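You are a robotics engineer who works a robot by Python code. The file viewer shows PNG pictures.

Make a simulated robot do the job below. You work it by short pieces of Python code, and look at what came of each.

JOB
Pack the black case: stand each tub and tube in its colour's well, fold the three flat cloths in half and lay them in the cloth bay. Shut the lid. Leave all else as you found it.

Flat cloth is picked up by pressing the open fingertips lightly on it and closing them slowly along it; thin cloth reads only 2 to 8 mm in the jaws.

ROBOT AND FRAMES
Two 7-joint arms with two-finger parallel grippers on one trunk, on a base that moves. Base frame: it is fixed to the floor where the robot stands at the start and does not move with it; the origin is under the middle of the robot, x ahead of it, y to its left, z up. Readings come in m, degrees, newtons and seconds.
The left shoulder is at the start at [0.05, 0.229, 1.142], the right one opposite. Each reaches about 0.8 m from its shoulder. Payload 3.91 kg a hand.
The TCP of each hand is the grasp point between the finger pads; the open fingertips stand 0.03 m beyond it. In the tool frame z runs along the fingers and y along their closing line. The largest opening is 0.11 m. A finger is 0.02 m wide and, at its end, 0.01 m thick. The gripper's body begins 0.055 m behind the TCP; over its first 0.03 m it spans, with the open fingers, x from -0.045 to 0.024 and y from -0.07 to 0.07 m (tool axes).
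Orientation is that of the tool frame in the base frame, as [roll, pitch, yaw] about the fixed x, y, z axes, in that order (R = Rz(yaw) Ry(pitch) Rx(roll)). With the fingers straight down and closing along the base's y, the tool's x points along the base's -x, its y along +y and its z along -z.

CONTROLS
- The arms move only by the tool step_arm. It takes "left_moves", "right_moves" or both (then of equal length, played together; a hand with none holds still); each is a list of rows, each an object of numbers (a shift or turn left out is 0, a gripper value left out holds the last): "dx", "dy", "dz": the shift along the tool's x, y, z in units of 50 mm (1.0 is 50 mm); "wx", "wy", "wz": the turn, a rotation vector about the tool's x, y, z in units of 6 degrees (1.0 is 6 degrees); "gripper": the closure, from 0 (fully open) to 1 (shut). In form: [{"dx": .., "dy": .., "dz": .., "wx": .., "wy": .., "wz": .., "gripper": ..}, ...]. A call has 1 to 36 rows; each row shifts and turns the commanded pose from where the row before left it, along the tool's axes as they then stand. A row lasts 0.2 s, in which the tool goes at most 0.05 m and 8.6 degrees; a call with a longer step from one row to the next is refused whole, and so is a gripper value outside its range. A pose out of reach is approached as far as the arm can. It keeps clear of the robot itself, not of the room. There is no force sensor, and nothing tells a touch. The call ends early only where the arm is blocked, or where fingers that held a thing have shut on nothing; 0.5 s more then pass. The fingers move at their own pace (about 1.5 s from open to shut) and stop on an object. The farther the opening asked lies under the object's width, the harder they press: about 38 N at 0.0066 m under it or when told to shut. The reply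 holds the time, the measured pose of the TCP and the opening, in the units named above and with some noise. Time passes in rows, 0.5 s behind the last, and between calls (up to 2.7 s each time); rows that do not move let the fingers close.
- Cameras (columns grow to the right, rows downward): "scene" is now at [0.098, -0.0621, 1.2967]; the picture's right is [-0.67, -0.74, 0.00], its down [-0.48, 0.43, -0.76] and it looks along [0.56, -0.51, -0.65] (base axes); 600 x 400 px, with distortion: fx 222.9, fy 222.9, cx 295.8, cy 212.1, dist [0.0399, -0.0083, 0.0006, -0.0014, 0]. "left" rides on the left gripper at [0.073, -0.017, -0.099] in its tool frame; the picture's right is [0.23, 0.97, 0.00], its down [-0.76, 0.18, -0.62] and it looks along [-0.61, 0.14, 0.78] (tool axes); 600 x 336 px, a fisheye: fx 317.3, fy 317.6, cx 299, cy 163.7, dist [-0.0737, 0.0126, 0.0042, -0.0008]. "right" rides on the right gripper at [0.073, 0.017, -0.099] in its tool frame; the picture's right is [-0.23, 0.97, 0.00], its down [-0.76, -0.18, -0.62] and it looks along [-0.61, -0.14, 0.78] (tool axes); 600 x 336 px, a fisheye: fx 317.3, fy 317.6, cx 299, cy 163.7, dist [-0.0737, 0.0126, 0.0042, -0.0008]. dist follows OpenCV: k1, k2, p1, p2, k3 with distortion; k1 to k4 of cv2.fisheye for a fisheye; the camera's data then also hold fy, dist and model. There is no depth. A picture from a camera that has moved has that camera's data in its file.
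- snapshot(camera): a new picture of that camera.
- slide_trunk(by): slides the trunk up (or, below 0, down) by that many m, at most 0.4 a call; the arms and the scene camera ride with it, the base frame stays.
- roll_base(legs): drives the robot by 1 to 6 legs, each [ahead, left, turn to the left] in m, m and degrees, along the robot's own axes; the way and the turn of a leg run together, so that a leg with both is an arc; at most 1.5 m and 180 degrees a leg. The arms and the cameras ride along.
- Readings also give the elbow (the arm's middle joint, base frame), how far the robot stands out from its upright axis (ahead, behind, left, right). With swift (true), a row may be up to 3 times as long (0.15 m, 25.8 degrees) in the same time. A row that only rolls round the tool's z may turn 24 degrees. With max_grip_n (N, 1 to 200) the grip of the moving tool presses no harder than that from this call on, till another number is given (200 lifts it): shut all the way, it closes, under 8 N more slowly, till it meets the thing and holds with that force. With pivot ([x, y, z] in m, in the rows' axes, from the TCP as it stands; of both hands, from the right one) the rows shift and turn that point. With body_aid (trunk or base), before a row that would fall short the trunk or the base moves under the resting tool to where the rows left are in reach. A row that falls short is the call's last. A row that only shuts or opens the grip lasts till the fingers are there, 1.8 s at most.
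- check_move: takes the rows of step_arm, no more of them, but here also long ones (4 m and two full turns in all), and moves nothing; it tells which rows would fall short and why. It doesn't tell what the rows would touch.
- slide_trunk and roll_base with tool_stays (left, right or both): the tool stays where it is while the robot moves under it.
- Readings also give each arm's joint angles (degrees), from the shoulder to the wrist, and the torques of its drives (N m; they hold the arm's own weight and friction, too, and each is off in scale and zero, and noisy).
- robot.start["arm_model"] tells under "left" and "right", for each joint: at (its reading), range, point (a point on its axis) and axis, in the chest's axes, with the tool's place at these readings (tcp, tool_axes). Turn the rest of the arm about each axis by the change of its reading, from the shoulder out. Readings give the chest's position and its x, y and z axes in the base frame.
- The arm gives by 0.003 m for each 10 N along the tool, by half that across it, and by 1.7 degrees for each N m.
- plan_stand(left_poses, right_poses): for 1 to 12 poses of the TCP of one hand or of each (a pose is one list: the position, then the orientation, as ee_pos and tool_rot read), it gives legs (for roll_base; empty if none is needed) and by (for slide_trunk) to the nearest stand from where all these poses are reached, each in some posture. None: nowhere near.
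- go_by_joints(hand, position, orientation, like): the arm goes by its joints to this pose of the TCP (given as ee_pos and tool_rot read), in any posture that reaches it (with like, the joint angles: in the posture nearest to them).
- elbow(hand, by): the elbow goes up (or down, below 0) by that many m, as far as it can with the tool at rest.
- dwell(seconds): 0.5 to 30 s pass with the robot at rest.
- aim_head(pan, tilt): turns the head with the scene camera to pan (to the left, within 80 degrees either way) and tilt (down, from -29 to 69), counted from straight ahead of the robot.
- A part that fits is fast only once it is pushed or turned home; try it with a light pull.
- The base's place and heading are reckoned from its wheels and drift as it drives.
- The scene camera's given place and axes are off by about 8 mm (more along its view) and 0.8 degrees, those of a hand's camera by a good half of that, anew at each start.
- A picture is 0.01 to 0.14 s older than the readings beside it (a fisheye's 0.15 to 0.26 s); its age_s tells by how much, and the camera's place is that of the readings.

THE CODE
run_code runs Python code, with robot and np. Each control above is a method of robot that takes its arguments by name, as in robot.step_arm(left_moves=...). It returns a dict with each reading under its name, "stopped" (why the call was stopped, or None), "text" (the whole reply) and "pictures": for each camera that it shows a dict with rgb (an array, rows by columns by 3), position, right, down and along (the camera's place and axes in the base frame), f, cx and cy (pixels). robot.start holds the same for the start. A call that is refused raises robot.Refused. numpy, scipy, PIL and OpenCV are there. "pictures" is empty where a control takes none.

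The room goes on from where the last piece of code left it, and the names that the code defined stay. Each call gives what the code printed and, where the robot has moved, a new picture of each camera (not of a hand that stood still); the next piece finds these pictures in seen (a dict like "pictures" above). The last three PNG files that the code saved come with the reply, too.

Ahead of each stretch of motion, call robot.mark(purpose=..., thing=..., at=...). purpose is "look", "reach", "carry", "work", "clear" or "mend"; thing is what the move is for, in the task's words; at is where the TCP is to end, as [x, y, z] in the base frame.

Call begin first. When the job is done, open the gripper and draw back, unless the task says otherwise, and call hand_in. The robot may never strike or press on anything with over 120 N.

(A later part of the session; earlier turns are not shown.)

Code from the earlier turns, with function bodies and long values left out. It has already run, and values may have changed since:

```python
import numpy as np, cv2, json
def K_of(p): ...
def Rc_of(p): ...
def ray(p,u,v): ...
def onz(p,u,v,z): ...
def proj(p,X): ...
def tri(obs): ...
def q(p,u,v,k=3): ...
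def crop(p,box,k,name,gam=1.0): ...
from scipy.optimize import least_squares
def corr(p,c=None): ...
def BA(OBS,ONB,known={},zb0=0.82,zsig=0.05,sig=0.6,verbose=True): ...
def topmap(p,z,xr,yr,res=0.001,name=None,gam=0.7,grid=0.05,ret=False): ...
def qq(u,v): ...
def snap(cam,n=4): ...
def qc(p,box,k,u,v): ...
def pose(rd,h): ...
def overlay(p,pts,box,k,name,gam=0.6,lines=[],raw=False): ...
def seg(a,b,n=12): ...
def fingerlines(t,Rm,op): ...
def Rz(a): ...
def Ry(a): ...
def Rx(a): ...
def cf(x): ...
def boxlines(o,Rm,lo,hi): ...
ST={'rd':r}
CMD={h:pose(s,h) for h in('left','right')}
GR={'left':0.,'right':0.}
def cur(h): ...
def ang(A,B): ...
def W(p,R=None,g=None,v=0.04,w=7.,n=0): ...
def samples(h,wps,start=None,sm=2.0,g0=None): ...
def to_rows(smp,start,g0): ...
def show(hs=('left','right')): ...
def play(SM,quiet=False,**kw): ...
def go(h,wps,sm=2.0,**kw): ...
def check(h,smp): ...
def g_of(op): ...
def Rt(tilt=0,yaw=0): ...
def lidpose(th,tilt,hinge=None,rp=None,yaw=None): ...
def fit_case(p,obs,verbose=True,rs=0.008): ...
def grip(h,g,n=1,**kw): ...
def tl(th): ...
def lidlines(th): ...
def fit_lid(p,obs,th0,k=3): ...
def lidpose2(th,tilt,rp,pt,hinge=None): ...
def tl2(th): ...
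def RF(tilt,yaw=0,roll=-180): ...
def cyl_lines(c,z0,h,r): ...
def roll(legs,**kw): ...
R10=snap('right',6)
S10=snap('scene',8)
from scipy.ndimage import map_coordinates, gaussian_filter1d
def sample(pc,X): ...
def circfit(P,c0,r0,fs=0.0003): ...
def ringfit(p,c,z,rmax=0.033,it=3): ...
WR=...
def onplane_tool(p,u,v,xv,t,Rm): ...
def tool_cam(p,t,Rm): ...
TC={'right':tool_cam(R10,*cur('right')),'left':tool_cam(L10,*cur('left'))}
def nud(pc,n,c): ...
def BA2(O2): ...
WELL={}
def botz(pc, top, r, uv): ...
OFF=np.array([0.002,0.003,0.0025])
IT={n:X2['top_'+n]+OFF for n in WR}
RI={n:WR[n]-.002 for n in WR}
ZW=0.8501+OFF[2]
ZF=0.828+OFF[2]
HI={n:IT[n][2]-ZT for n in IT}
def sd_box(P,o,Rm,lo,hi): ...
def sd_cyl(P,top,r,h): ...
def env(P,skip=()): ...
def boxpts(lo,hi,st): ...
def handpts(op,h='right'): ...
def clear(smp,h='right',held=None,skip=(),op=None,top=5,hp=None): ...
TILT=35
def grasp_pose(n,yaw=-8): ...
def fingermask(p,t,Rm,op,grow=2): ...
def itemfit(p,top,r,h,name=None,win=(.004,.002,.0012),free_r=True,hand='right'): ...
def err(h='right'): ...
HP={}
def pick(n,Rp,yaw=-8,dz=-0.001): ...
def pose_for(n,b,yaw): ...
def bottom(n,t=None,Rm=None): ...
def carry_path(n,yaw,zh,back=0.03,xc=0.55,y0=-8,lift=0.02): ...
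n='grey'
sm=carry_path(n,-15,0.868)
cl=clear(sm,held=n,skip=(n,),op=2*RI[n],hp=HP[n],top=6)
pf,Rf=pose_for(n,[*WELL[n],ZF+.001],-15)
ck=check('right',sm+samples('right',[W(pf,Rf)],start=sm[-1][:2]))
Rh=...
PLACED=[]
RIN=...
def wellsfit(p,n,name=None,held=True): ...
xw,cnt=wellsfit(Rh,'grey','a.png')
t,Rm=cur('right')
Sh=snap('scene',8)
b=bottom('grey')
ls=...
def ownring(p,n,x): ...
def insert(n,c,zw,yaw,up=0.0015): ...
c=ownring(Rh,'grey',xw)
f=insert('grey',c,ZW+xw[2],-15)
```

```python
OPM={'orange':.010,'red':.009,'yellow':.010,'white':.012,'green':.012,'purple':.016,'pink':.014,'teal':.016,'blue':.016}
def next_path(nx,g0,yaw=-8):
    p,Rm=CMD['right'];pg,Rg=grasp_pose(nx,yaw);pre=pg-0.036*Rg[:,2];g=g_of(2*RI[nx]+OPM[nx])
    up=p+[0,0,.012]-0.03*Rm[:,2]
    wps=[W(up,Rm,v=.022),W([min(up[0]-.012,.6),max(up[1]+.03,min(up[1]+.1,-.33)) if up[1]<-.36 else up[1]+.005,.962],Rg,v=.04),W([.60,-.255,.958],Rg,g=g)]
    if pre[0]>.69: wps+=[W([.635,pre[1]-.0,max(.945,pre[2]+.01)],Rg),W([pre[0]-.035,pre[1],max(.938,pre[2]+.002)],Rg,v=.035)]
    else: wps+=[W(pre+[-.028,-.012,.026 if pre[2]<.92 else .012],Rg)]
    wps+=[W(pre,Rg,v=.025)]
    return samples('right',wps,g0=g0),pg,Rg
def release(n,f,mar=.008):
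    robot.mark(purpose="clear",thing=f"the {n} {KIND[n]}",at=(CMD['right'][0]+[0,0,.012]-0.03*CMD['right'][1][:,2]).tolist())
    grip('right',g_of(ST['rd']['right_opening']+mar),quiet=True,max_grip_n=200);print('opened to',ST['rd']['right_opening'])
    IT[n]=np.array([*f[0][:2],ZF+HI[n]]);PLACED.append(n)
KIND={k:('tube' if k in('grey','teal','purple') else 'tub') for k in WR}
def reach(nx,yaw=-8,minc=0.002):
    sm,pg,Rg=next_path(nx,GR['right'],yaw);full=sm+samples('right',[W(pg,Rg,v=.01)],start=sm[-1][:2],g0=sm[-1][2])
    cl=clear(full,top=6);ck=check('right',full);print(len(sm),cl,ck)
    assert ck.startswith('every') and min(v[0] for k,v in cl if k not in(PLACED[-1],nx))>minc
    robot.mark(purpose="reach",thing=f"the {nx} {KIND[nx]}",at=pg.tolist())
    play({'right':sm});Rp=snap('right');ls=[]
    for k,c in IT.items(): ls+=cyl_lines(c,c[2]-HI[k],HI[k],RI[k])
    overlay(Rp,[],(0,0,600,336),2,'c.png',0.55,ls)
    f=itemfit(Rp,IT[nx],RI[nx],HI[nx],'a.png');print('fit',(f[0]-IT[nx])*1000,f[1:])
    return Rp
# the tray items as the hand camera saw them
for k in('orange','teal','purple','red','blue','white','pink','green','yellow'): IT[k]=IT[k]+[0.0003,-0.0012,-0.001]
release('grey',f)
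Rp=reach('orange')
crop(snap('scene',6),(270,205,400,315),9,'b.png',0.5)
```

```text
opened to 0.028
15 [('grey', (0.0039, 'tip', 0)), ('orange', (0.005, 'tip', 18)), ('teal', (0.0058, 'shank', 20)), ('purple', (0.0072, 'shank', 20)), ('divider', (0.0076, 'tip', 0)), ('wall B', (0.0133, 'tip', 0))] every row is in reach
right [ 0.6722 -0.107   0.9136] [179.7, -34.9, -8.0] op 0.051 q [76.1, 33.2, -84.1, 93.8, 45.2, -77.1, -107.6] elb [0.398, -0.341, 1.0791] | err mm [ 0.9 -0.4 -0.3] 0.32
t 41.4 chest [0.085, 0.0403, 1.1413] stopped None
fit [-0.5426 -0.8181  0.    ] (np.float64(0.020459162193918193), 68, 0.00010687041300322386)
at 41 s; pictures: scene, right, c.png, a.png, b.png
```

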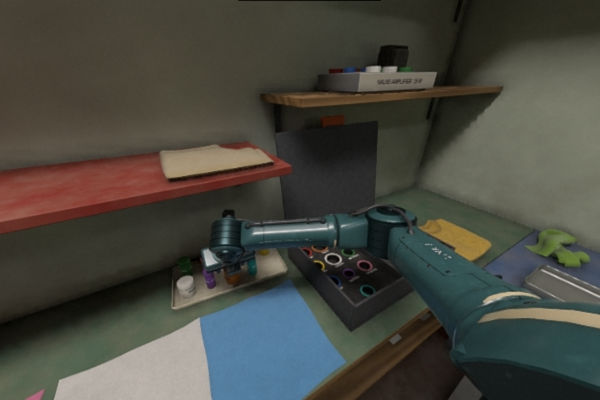

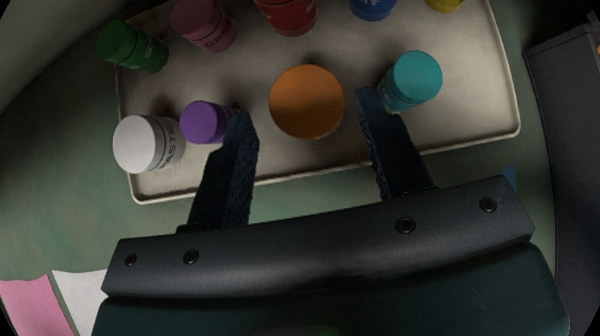

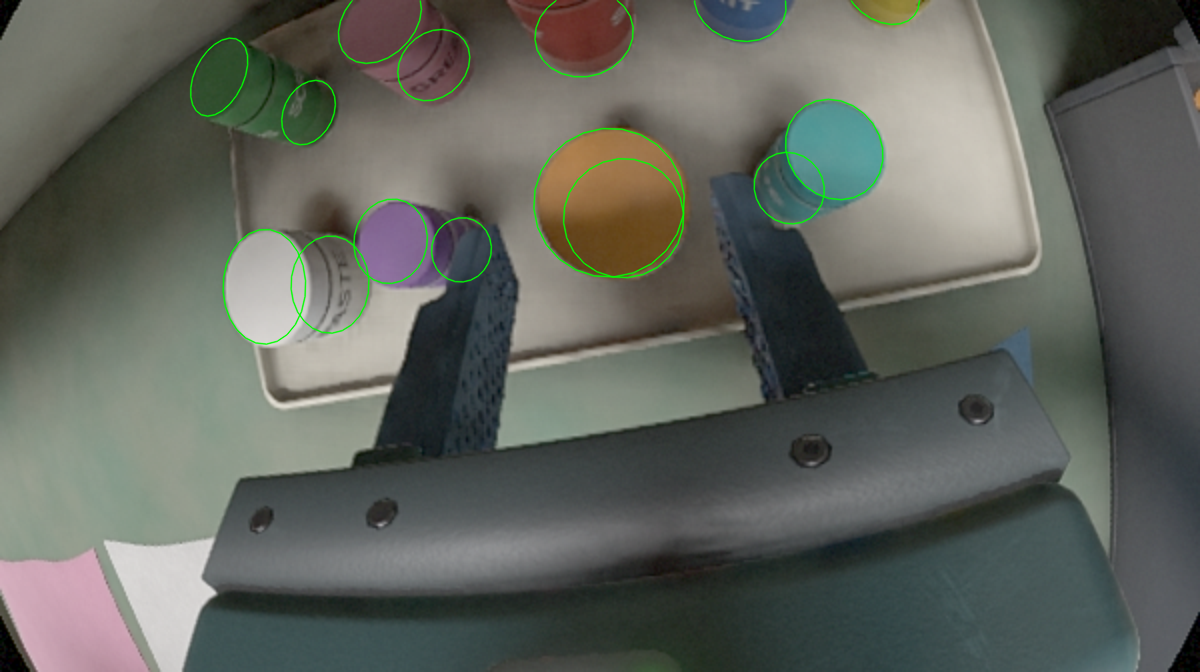

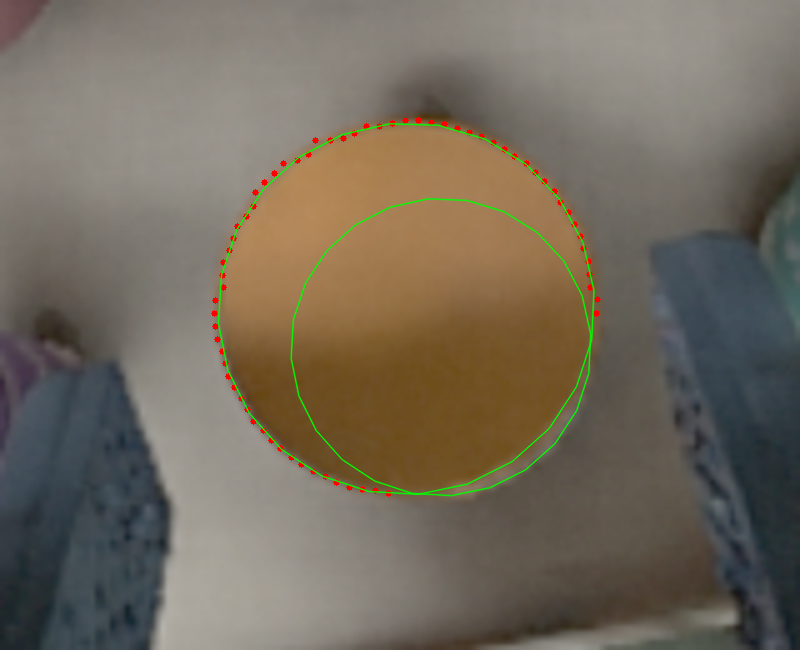

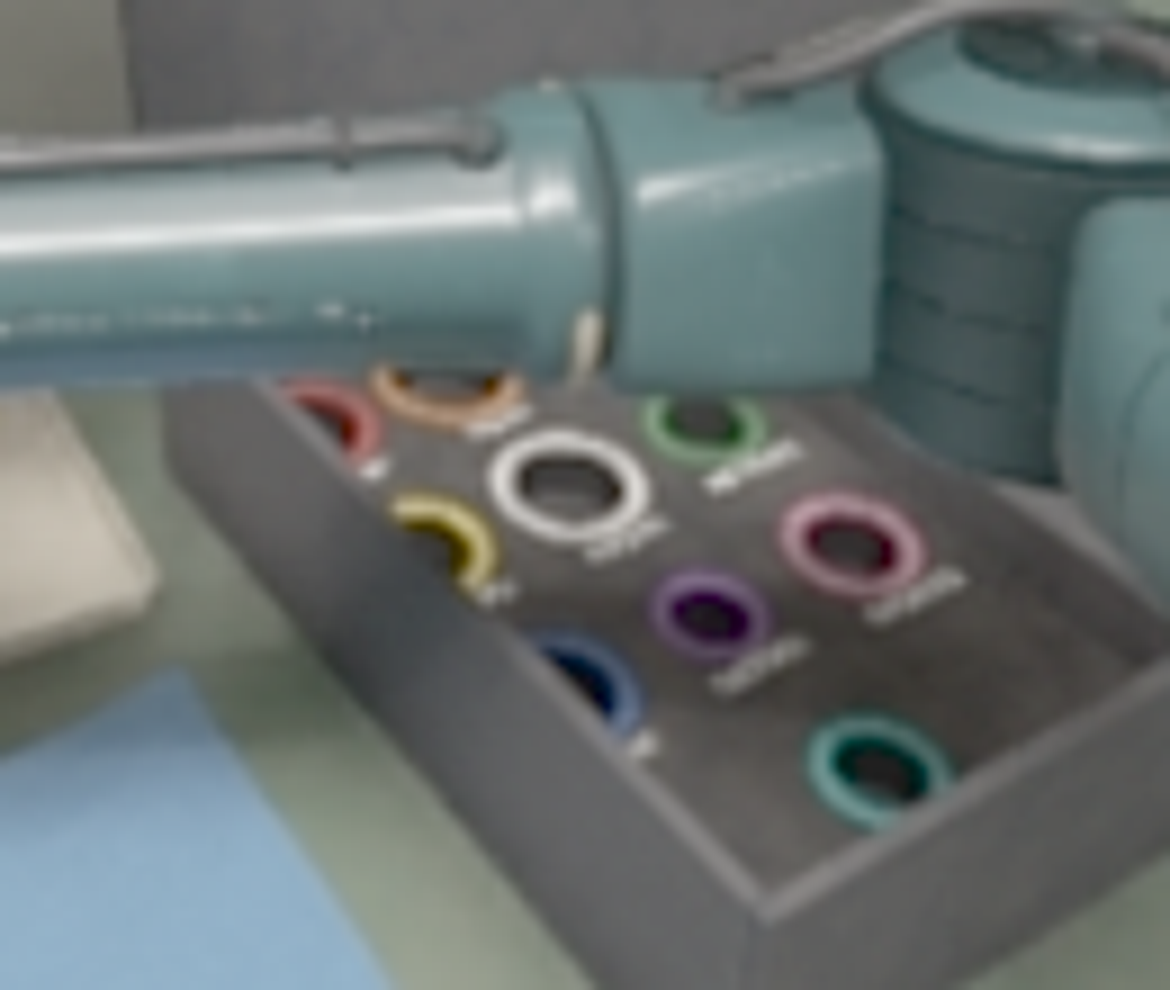

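```python
def carry(n,yaw,zh=0.868,back=0.036,minc=0.004,**kw):
    sm=carry_path(n,yaw,zh,back,**kw)
    cl=clear(sm,held=n,skip=(n,),op=2*RI[n],hp=HP[n],top=6);print(len(sm),cl)
    pf,Rf=pose_for(n,[*WELL[n],ZF+.001],yaw)
    ck=check('right',sm+samples('right',[W(pf,Rf)],start=sm[-1][:2]));print(ck)
    assert cl[0][1][0]>minc and ck.startswith('every')
    robot.mark(purpose="carry",thing=f"the {n} {KIND[n]}",at=pf.tolist())
    play({'right':sm});Rh=snap('right');t,Rm=cur('right')
    f=itemfit(Rh,t+Rm@HP[n],RI[n],HI[n]);print('slip',np.round((Rm.T@(f[0]-t)-HP[n])*1000,2),f[1:])
    xw,cnt=wellsfit(Rh,n,'b.png');c=ownring(Rh,n,xw)
    return Rh,xw,c
Rq=pick('orange',Rp,dz=0)
Rh,xw,c=carry('orange',-8,back=0.04)
```

```text
fit [-0.5426 -0.8181  0.    ] (np.float64(0.020459162193918193), 68, 0.00010687041300322386)
[('orange', (0.0047, 'tip', 2)), ('teal', (0.0051, 'shank', 3)), ('purple', (0.0079, 'shank', 3)), ('bench', (0.0309, 'tip', 3))]
right [ 0.6913 -0.1102  0.8843] [179.7, -35.0, -8.0] op 0.0412 q [73.8, 31.1, -85.0, 87.3, 43.5, -72.3, -109.4] elb [0.4009, -0.331, 1.066] | err mm [ 0.9 -0.2 -0.5] 0.3
t 43.5 chest [0.085, 0.0403, 1.1413] stopped None
in hand [-0.0006  0.0002  0.0134] (np.float64(0.020534197959539143), 59, 9.714175106672988e-05) shift [-0.8073 -0.0653  0.    ]
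16 [('teal', (0.0101, 'shank', 0)), ('purple', (0.0135, 'shank', 0)), ('wall L', (0.0164, 'item', 9)), ('red shelf', (0.0271, 'camera', 8)), ('grey', (0.0321, 'tip', 15)), ('red', (0.0345, 'item', 0))]
every row is in reach
right [ 0.6104 -0.3862  0.9232] [-180.0, -34.9, -8.0] op 0.0409 q [71.8, 75.9, -79.8, 102.0, 61.2, -55.8, -137.5] elb [0.2269, -0.484, 1.115] | err mm [ 0.6 -0.8 -0.6] 0.1
t 47.1 chest [0.085, 0.0403, 1.141] stopped None
slip [ 0.12 -0.34  0.09] (np.float64(0.020544693968429856), 59, 0.0001048392251801148)
wells offset mm [ 0.75 -1.55 -3.83] {'red': 53, 'orange': 46, 'grey': 20, 'yellow': 11, 'white': 7, 'green': 47} med res 0.17
own ring [ 0.02 -0.13] 76
at 47 s; pictures: scene, right, a.png, b.png
```

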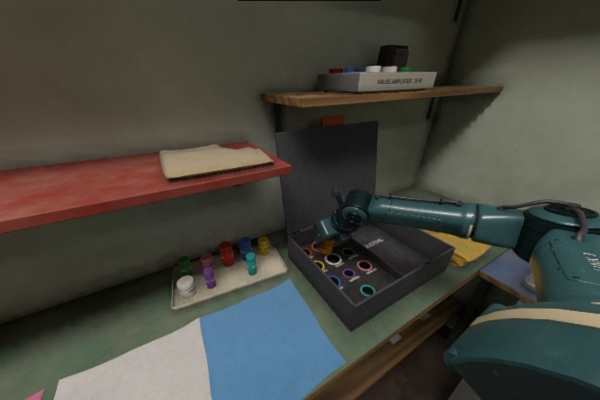

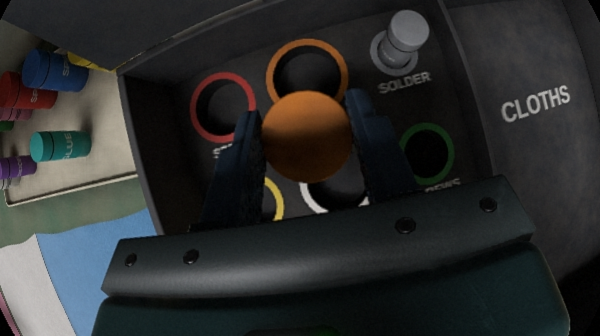

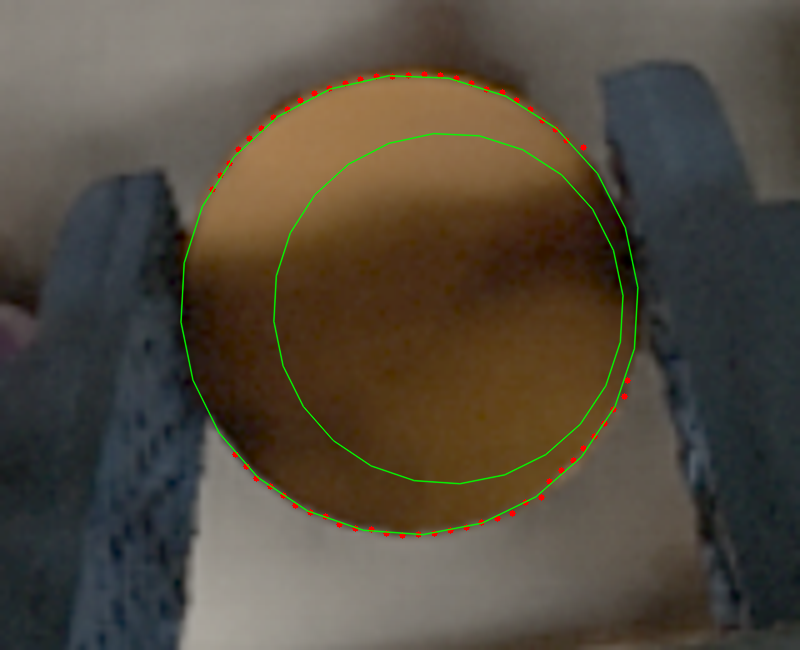

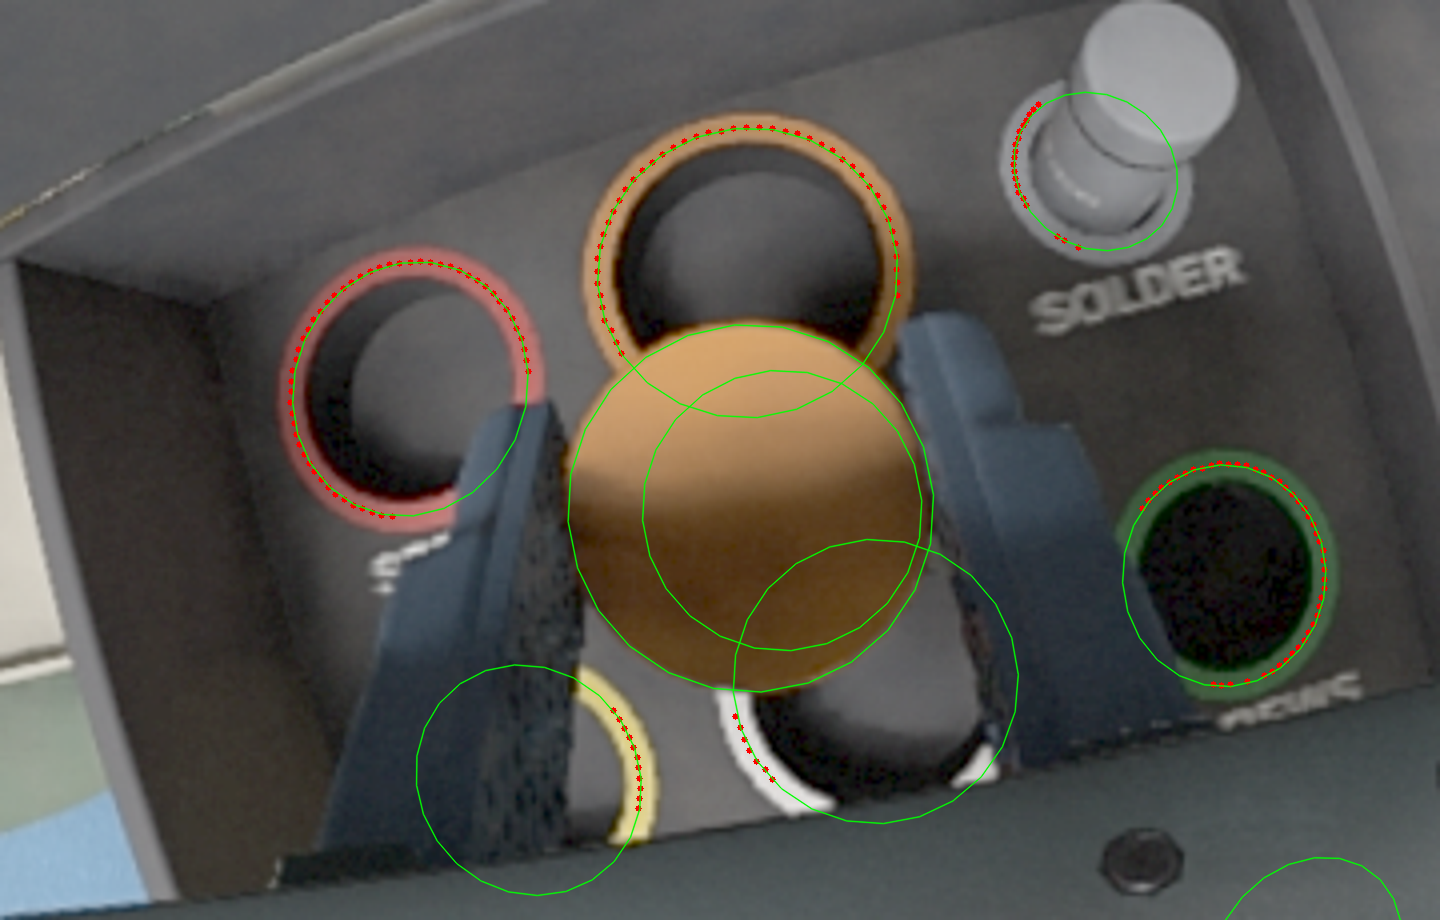

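```python
def place(n,c,yaw,zw=None,mar=.008,up=0.0015):
    e0=err();f=insert(n,c,ZW-0.0015 if zw is None else zw,yaw,up);t,Rm=cur('right')
    sl=Rm.T@(f[0]-t)-HP[n];de=err()-e0
    assert np.linalg.norm(sl)<0.0015 and np.linalg.norm(de)<0.002 and abs(f[1]-RI[n])<0.0006,'look first'
    release(n,f,mar)
place('orange',c,-8)
Rp=reach('red')
```

```text
[('foam', (0.0041, 'tip', 7)), ('wall B', (0.0101, 'tip', 4)), ('grey', (0.0166, 'shank', 5)), ('lid', (0.0227, 'tip', 3))]
right [ 0.6451 -0.3932  0.8915] [180.0, -34.5, -8.1] op 0.0412 q [72.5, 69.0, -84.2, 90.9, 62.1, -51.1, -140.4] elb [0.26, -0.4712, 1.1031] | err mm [-4.5 -1.5  4.5] 0.51
t 48.9 chest [0.0834, 0.0405, 1.1405] stopped None
slip in hand mm [-0.88 -4.2  -0.6 ] r 0.0214 49 top vs well [-5.7  3.7] err change [-5.1 -0.6  5.1]
Traceback (most recent call last):
  File "code41", line 6, in <module>
    place('orange',c,-8)
    ~~~~~^^^^^^^^^^^^^^^
  File "code41", line 4, in place
    assert np.linalg.norm(sl)<0.0015 and np.linalg.norm(de)<0.002 and abs(f[1]-RI[n])<0.0006,'look first'
           ^^^^^^^^^^^^^^^^^^^^^^^^^^^^^^^^^^^^^^^^^^^^^^^^^^^^^^^^^^^^^^^^^^^^^^^^^^^^^^^^^
AssertionError: look first
at 49 s; pictures: scene, right, a.png
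```

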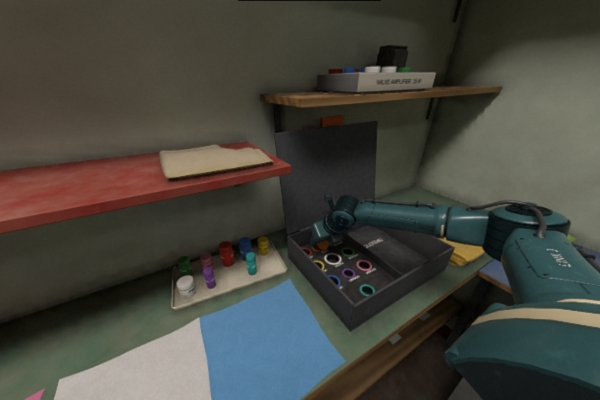

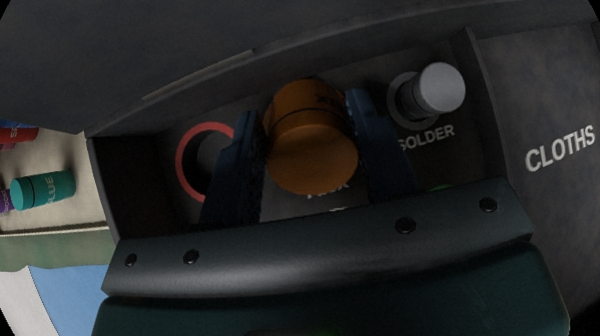

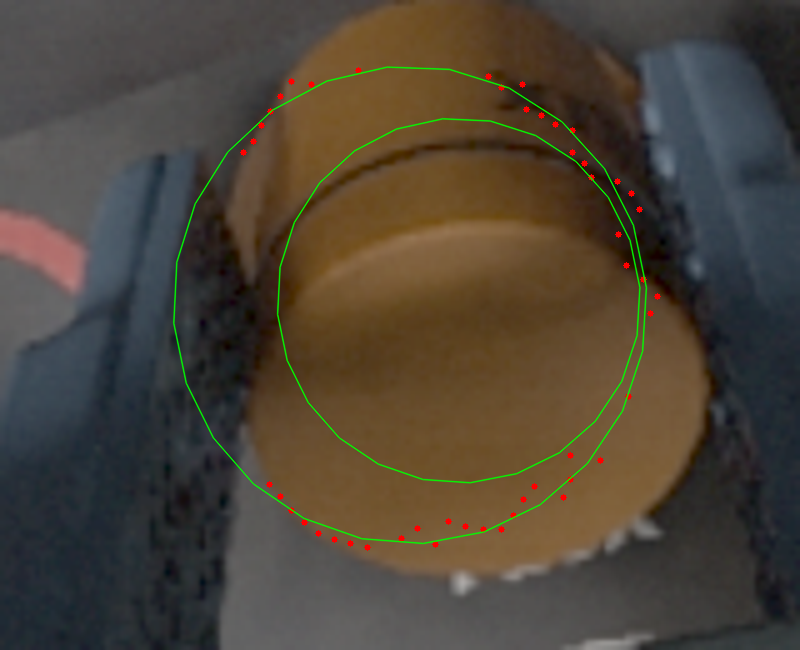

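```python
Ri=snap('right',6);Si=snap('scene',8)
crop(Ri,(225,55,400,225),8,'a.png',0.45);crop(Si,(290,205,365,275),16,'b.png',0.5)
xw2,cnt=wellsfit(Ri,'orange','c.png')
print(ST['rd']['right_joint torques'])
```

```text
wells offset mm [-1.13 -1.54 -4.57] {'red': 37, 'grey': 30} med res 0.1
[8.88, -1.29, 5.54, -0.63, -0.57, 1.77, 0.07]
at 49 s; pictures: a.png, b.png, c.png
```

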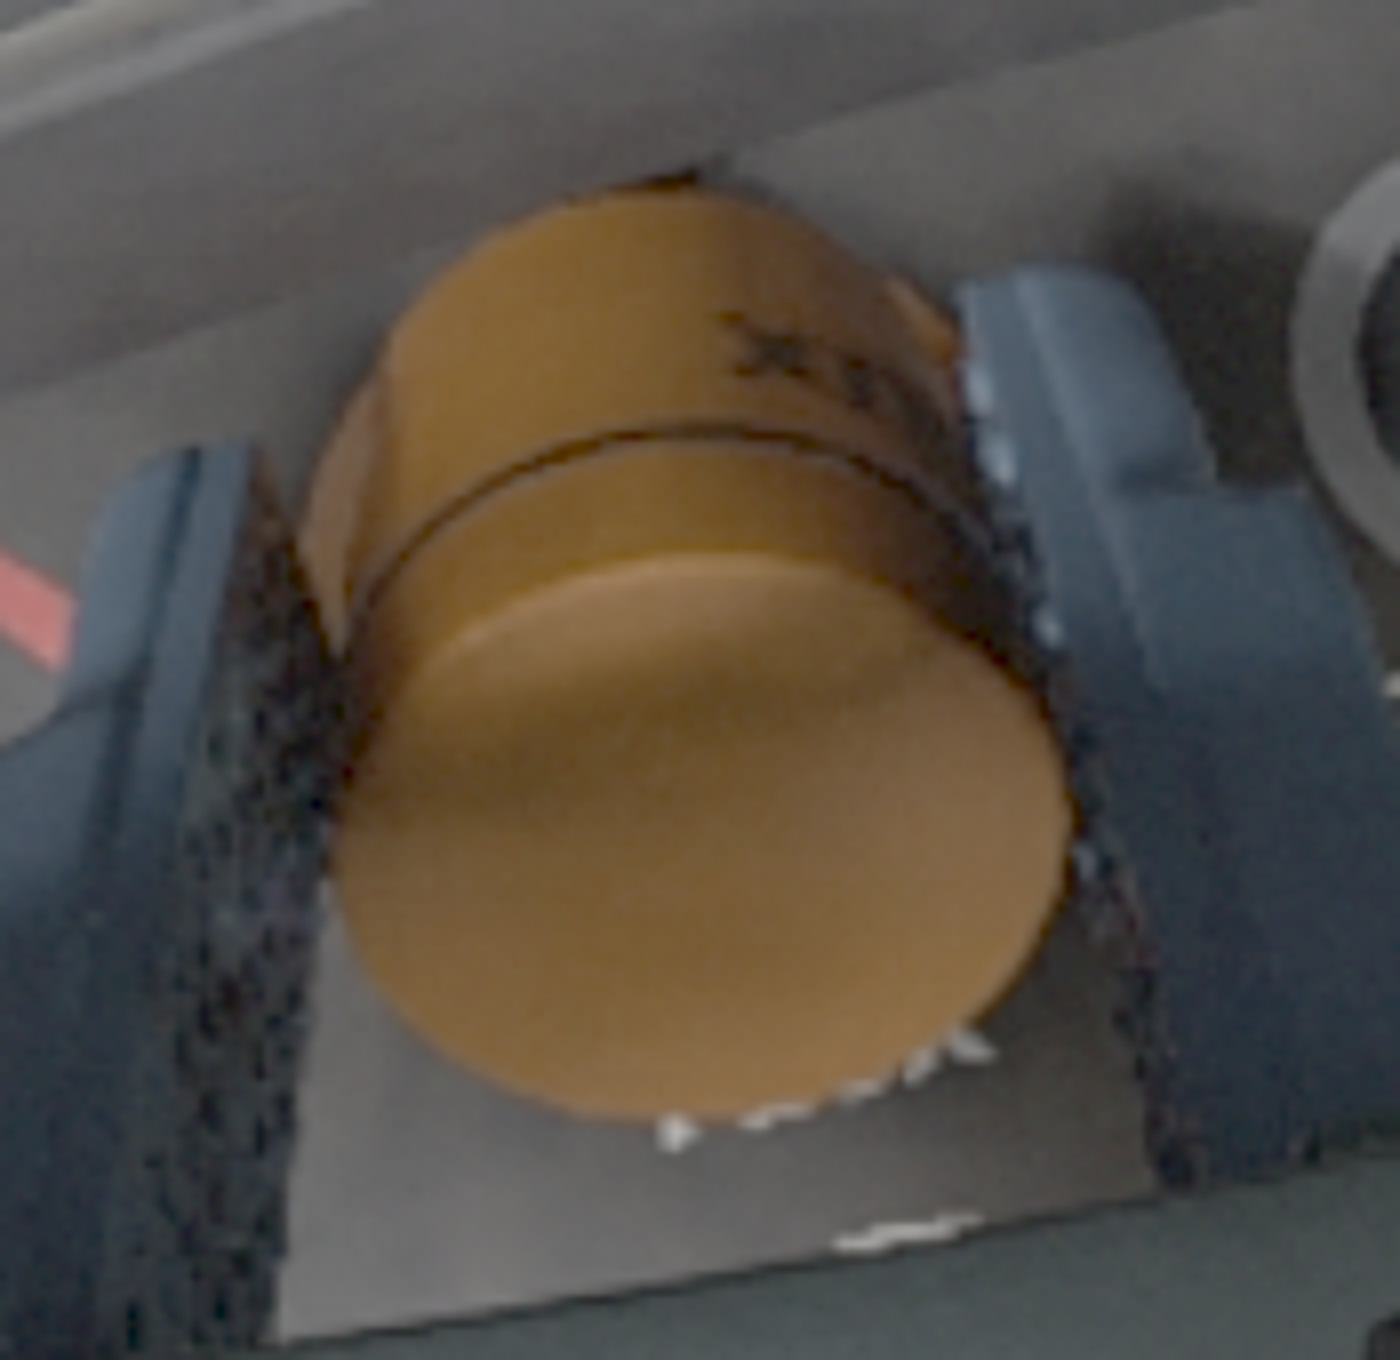

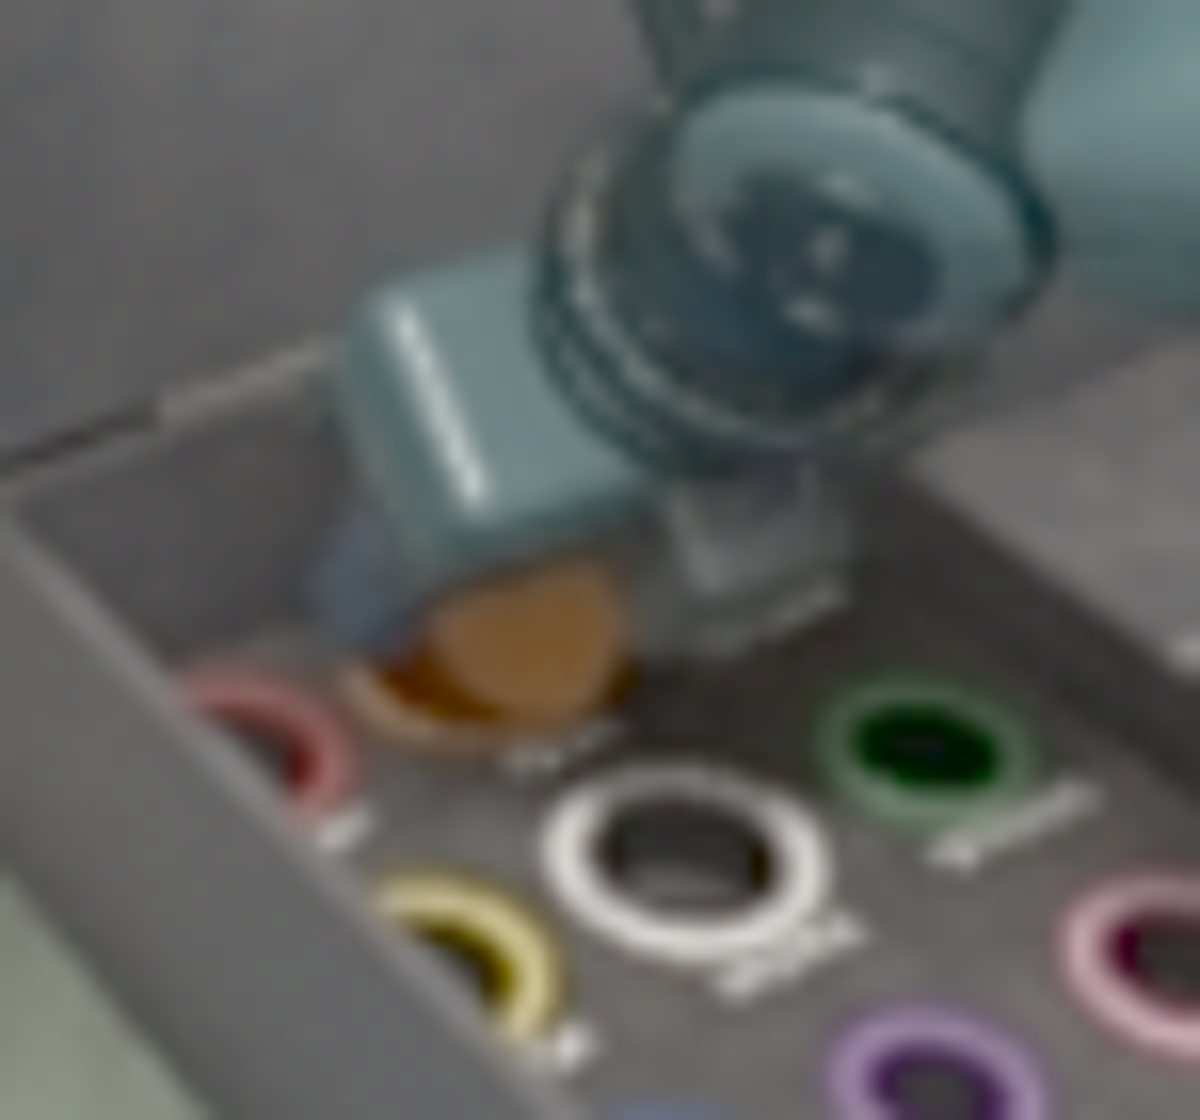

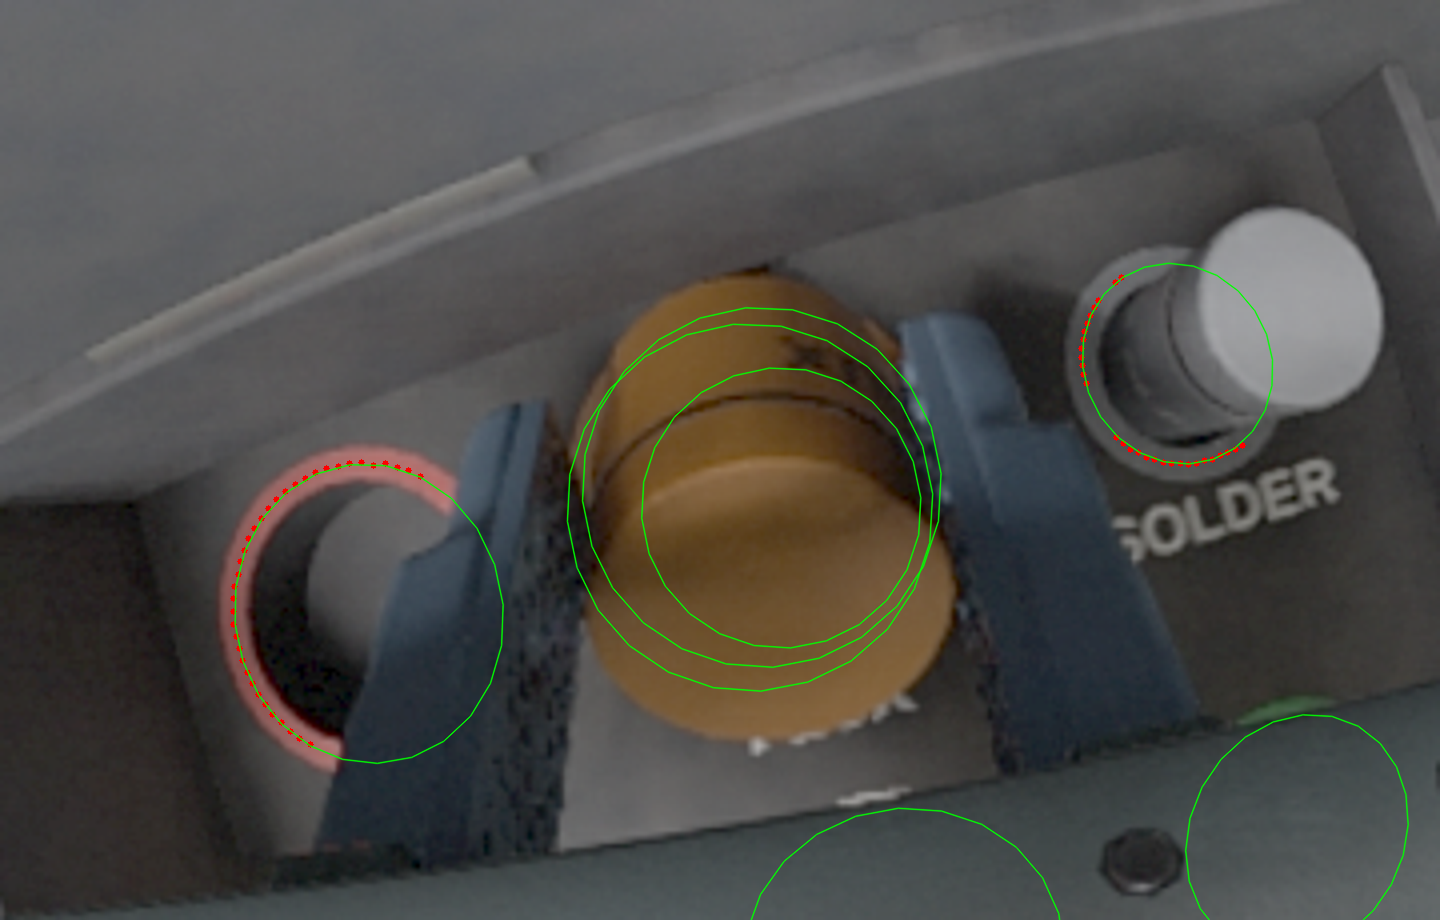

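```python
def tool_of(p):
    tc=TC[p['cam']];Rm=Rc_of(p)@Rc_of(tc).T;U,_,Vt=np.linalg.svd(Rm);Rm=U@Vt;return p['position']-Rm@tc['position'],Rm
def silfit(p,k,op,others=(),name=None):
    pc=corr(p);t,Rm=tool_of(p);m=fingermask(p,t,Rm,op).astype(np.uint8)
    for j in others: cv2.fillConvexPoly(m,cv2.convexHull(np.round(proj(pc,np.concatenate(cyl_lines(IT[j],IT[j][2]-HI[j],HI[j],RI[j]+.002)))).astype(np.int32)),1)
    m=m>0;top=IT[k];r=RI[k];h=HI[k];o_=pc['position'];E=[]
    d=top[:2]-o_[:2];D=np.linalg.norm(d);a0=np.arctan2(d[1],d[0]);out=[]
    for sg in(1,-1):
        a=a0+sg*(np.pi/2+np.arcsin(r/D));u=np.array([np.cos(a),np.sin(a),0]);dd=np.arange(-.0035,.0035,.0001);zz=np.arange(.003,h-.004,.001)
        Xg=top+u*(r+dd)[None,:,None]-np.array([0,0,1])*zz[:,None,None]
        v,ok=sample(pc,Xg);ui=np.round(proj(pc,Xg.reshape(-1,3))).astype(int).reshape(len(zz),len(dd),2);bad=m[np.clip(ui[...,1],0,335),np.clip(ui[...,0],0,599)]|~ok
        g=np.linalg.norm(np.gradient(gaussian_filter1d(v,3,axis=1),axis=1),axis=-1);j=g.argmax(1);good=(~bad.any(1))&(g.max(1)>.5)
        if good.sum()<20: continue
        o=least_squares(lambda x:x[0]+x[1]*zz[good]-dd[j][good],[0,0],loss='cauchy',f_scale=.0002);out.append((np.round(u[:2],2),round(np.degrees(o.x[1]),2),int(good.sum()),round(float(np.median(np.abs(o.fun)))*1000,2)))
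    return out
for nm,p,op in(('Rp',Rp,.051),('Rq',Rq,.041),('Rh',Rh,.041),('R10',R10,.1)):
    print(nm)
    for k in('teal','purple','white','green','pink','red','blue'):
        print('  ',k,silfit(p,k,op))
# tub's pose now
B=(225,55)
topuv=[(332,890),(365,965),(430,1040),(520,1098),(640,1120),(760,1110),(880,1075),(980,1010),(1050,910),(1072,820),(1040,715),(950,630),(850,575),(720,552),(590,570),(480,615),(400,680)]
botuv=[(385,360),(440,280),(520,222),(600,192),(680,188),(770,212),(850,255)]
t,Rm=cur('right');pc=corr(Ri)
def tubres(x,uvs,hh):
    ax=np.array([np.sin(x[2]),0,np.cos(x[2])]);c=np.array([x[0],0,x[1]])+ax*hh;r=[]
    for uv in uvs:
        o_,d=ray(pc,*qc(Ri,B,8,*uv)[1:]);o_=Rm.T@(o_-t);d=Rm.T@d;P=o_+d*((c-o_)@ax)/(d@ax);r.append(np.linalg.norm(P-c)-.0204)
    return r
o=least_squares(lambda x:np.r_[tubres(x,topuv,0.0003),tubres(x,botuv,x[3]-.0003),(x[3]-.045)*.1],[0,.005,0,.045]);xt=o.x
ax=Rm@[np.sin(xt[2]),0,np.cos(xt[2])];tp=t+Rm@[xt[0],0,xt[1]]
print(xt,np.round(o.fun*1000,1),'tilt from vertical',np.degrees(np.arccos(-ax[2])),'top',tp,'bottom',tp+ax*xt[3],'well',WELL['orange']+xw2[:2],ZW+xw2[2])
for k in('white','purple','pink','teal'):
    print(k,ringfit(S10,WELL[k]-OFF[:2],.85)[0],ringfit(Si,WELL[k]-OFF[:2],.85)[0])
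```

```text
Rp
   teal [(array([0.81, 0.58]), np.float64(1.53), 61, 0.36), (array([-0.99, -0.11]), np.float64(-0.48), 61, 0.15)]
   purple [(array([ 0.81, -0.59]), np.float64(0.34), 46, 0.11)]
   white [(array([-0.98,  0.19]), np.float64(-1.59), 38, 0.68), (array([ 0.89, -0.46]), np.float64(2.17), 38, 0.59)]
   green [(array([-0.76,  0.64]), np.float64(-0.07), 54, 0.36), (array([ 0.64, -0.77]), np.float64(0.46), 52, 0.44)]
   pink [(array([-0.58,  0.82]), np.float64(0.63), 41, 0.27), (array([ 0.36, -0.93]), np.float64(0.23), 23, 0.16)]
   red [(array([-0.2 ,  0.98]), np.float64(-1.46), 42, 0.15)]
   blue []
Rq
   teal [(array([0.96, 0.27]), np.float64(1.64), 61, 0.41), (array([-0.95,  0.31]), np.float64(-6.88), 61, 0.48)]
   purple [(array([-1.  ,  0.08]), np.float64(-0.0), 26, 0.05), (array([ 0.93, -0.38]), np.float64(0.07), 52, 0.07)]
   white [(array([-1.  ,  0.05]), np.float64(-3.29), 38, 0.97), (array([ 0.94, -0.33]), np.float64(2.65), 38, 0.43)]
   green [(array([-0.83,  0.56]), np.float64(-0.78), 54, 0.34), (array([ 0.71, -0.7 ]), np.float64(0.41), 54, 0.32)]
   pink [(array([-0.67,  0.74]), np.float64(-3.84), 41, 0.4), (array([ 0.45, -0.89]), np.float64(-2.48), 35, 0.55)]
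   red [(array([-0.29,  0.96]), np.float64(-0.23), 55, 0.52), (array([-0.17, -0.99]), np.float64(-6.32), 23, 0.22)]
   blue [(array([-0.75, -0.67]), np.float64(-1.79), 21, 0.04)]
Rh
   teal [(array([-0.96,  0.28]), np.float64(-0.89), 61, 0.12), (array([ 0.93, -0.37]), np.float64(0.28), 61, 0.09)]
   purple [(array([-0.97,  0.24]), np.float64(-1.26), 50, 0.28), (array([ 0.95, -0.3 ]), np.float64(0.87), 47, 0.13)]
   white [(array([-0.98,  0.21]), np.float64(-7.54), 25, 0.66)]
   green []
   pink [(array([-0.91,  0.41]), np.float64(0.37), 40, 0.26)]
   red [(array([-0.9 ,  0.44]), np.float64(-0.78), 67, 0.19), (array([ 0.84, -0.54]), np.float64(-1.89), 32, 0.23)]
   blue [(array([-0.86,  0.51]), np.float64(-0.82), 63, 0.18), (array([ 0.79, -0.61]), np.float64(-0.53), 61, 1.22)]
R10
   teal [(array([-0.74,  0.67]), np.float64(-1.48), 61, 0.24), (array([ 0.69, -0.72]), np.float64(0.2), 61, 0.14)]
   purple [(array([-0.83,  0.56]), np.float64(-1.17), 52, 0.27), (array([ 0.8, -0.6]), np.float64(0.37), 52, 0.25)]
   white [(array([-0.86,  0.5 ]), np.float64(-2.75), 38, 0.92)]
   green [(array([-0.79,  0.62]), np.float64(-2.69), 52, 0.46), (array([ 0.75, -0.66]), np.float64(1.62), 52, 0.21)]
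   pink [(array([-0.75,  0.66]), np.float64(0.47), 37, 0.12), (array([ 0.71, -0.71]), np.float64(-2.5), 39, 0.22)]
   red [(array([-0.71,  0.71]), np.float64(-2.35), 67, 0.24), (array([ 0.65, -0.76]), np.float64(0.28), 43, 0.06)]
   blue [(array([-0.64,  0.77]), np.float64(-1.32), 63, 0.17)]
[-0.0104  0.0065  0.0327  0.0446] [-0.3 -0.5 -0.2  0.4  0.1 -0.3 -0.   0.3  0.5  0.9  0.8  0.1  0.3  0.2 -0.1 -0.2 -0.3  0.2  0.1  0.2  0.4  0.2 -0.5 -0.6 -0. ] tilt from vertical 36.375000564718384 top [ 0.6402 -0.3925  0.8803] bottom [ 0.6664 -0.3962  0.8444] well [ 0.6554 -0.3937] 0.8480330869308836
white [ 0.584  -0.3912  0.0194] [ 0.5843 -0.3915  0.0195]
purple [ 0.514  -0.3888  0.0121] [ 0.5138 -0.3888  0.0121]
pink [ 0.5121 -0.4502  0.0154] [ 0.5121 -0.4503  0.0155]
teal [ 0.4436 -0.3865  0.0134] [ 0.4438 -0.3866  0.0134]
at 49 s; pictures: none, as the robot has not moved
```

```python
for i in range(4):
    rd=robot.snapshot(camera='right');p=rd['pictures']['right'];print(rd.get('clock'),p['age_s'],p['position'],rd.get('right_ee_pos'))
print([ (nm,globals()[nm]['age_s']) for nm in('R10','Rp','Rq','Rh','Ri')])
print(tool_of(Rh)[0],tool_of(Rp)[0],tool_of(Rq)[0],tool_of(Ri)[0],cur('right')[0])
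p=dict(seen['right']);p['cam']='right';print(p['age_s'],p['position']);wellsfit(p,'orange');
wellsfit(snap('right'),'orange');
```

```text
None 0.197 [ 0.6469 -0.4104  1.0147] None
None 0.197 [ 0.6469 -0.4104  1.0147] None
None 0.197 [ 0.6469 -0.4104  1.0147] None
None 0.197 [ 0.6469 -0.4104  1.0147] None
[('R10', 0.208), ('Rp', 0.21), ('Rq', 0.199), ('Rh', 0.192), ('Ri', 0.197)]
[ 0.6105 -0.386   0.923 ] [ 0.6724 -0.107   0.9134] [ 0.6913 -0.1104  0.8842] [ 0.6451 -0.3931  0.8913] [ 0.6451 -0.3932  0.8915]
0.197 [ 0.6469 -0.4104  1.0147]
wells offset mm [-1.11 -1.52 -4.61] {'red': 37, 'grey': 28} med res 0.09
wells offset mm [-1.12 -1.55 -4.54] {'red': 37, 'grey': 30} med res 0.1
at 49 s; pictures: none, as the robot has not moved
```

```python
def settle(sm,k=2): return list(sm)+[sm[-1]]*k
t,Rm=cur('right');CMDR=CMD['right'][1]
bt=np.array([xt[0],0,xt[1]])+np.array([np.sin(xt[2]),0,np.cos(xt[2])])*xt[3]   # tub's bottom centre in the tool
tilt_up=-np.degrees(xt[2]);Ru=RF(tilt_up,-8);print(tilt_up,Ru@[np.sin(xt[2]),0,np.cos(xt[2])])
spot=np.array([*WELL['purple'],0.850])+[-.001,-.001,0]
ph=spot+[0,0,.014]-Ru@bt
wps=[W(t+[-.008,0,.032],CMDR,v=.012),W([.585,-.39,.93],RF(28,-8),v=.03),W(ph+[0,0,.008],Ru,v=.03),W(ph,Ru,v=.012)]
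sm=samples('right',wps);print(len(sm),clear(sm,skip=('orange',),op=.041),check('right',sm))
robot.mark(purpose="mend",thing="the orange tub",at=(ph-[0,0,.014]).tolist())
play({'right':settle(sm)})
Rm_=snap('right',4);Sm=snap('scene',6)
t,Rm=cur('right');ax=Rm@[np.sin(xt[2]),0,np.cos(xt[2])];b=t+Rm@bt
ls=cyl_lines(b,b[2],xt[3],.0205)
for k,c_ in WELL.items(): ls+=cyl_lines(c_,.850,0,RIN[k]+.0025)[:1]
overlay(Rm_,[],(150,0,480,240),5,'a.png',0.45,ls);overlay(Sm,[],(300,205,400,305),12,'b.png',0.5,cyl_lines(b-OFF,b[2],xt[3],.0205));
```

```text
-1.875000564718391 [-0. -0. -1.]
12 [('foam', (0.0071, 'tip', 0)), ('wall B', (0.0111, 'tip', 0)), ('grey', (0.0163, 'shank', 1)), ('wall L', (0.024, 'body', 0)), ('lid', (0.0284, 'camera', 0))] every row is in reach
right [ 0.526  -0.39    0.9143] [-179.9, 2.1, -7.8] op 0.0412 q [77.4, 72.6, -80.8, 93.4, 87.2, -89.1, -151.6] elb [0.245, -0.478, 1.1189] | err mm [ 0.5  0.2 -0.4] 0.32
t 51.8 chest [0.0852, 0.0402, 1.1405] stopped None
at 52 s; pictures: scene, right, a.png, b.png
```

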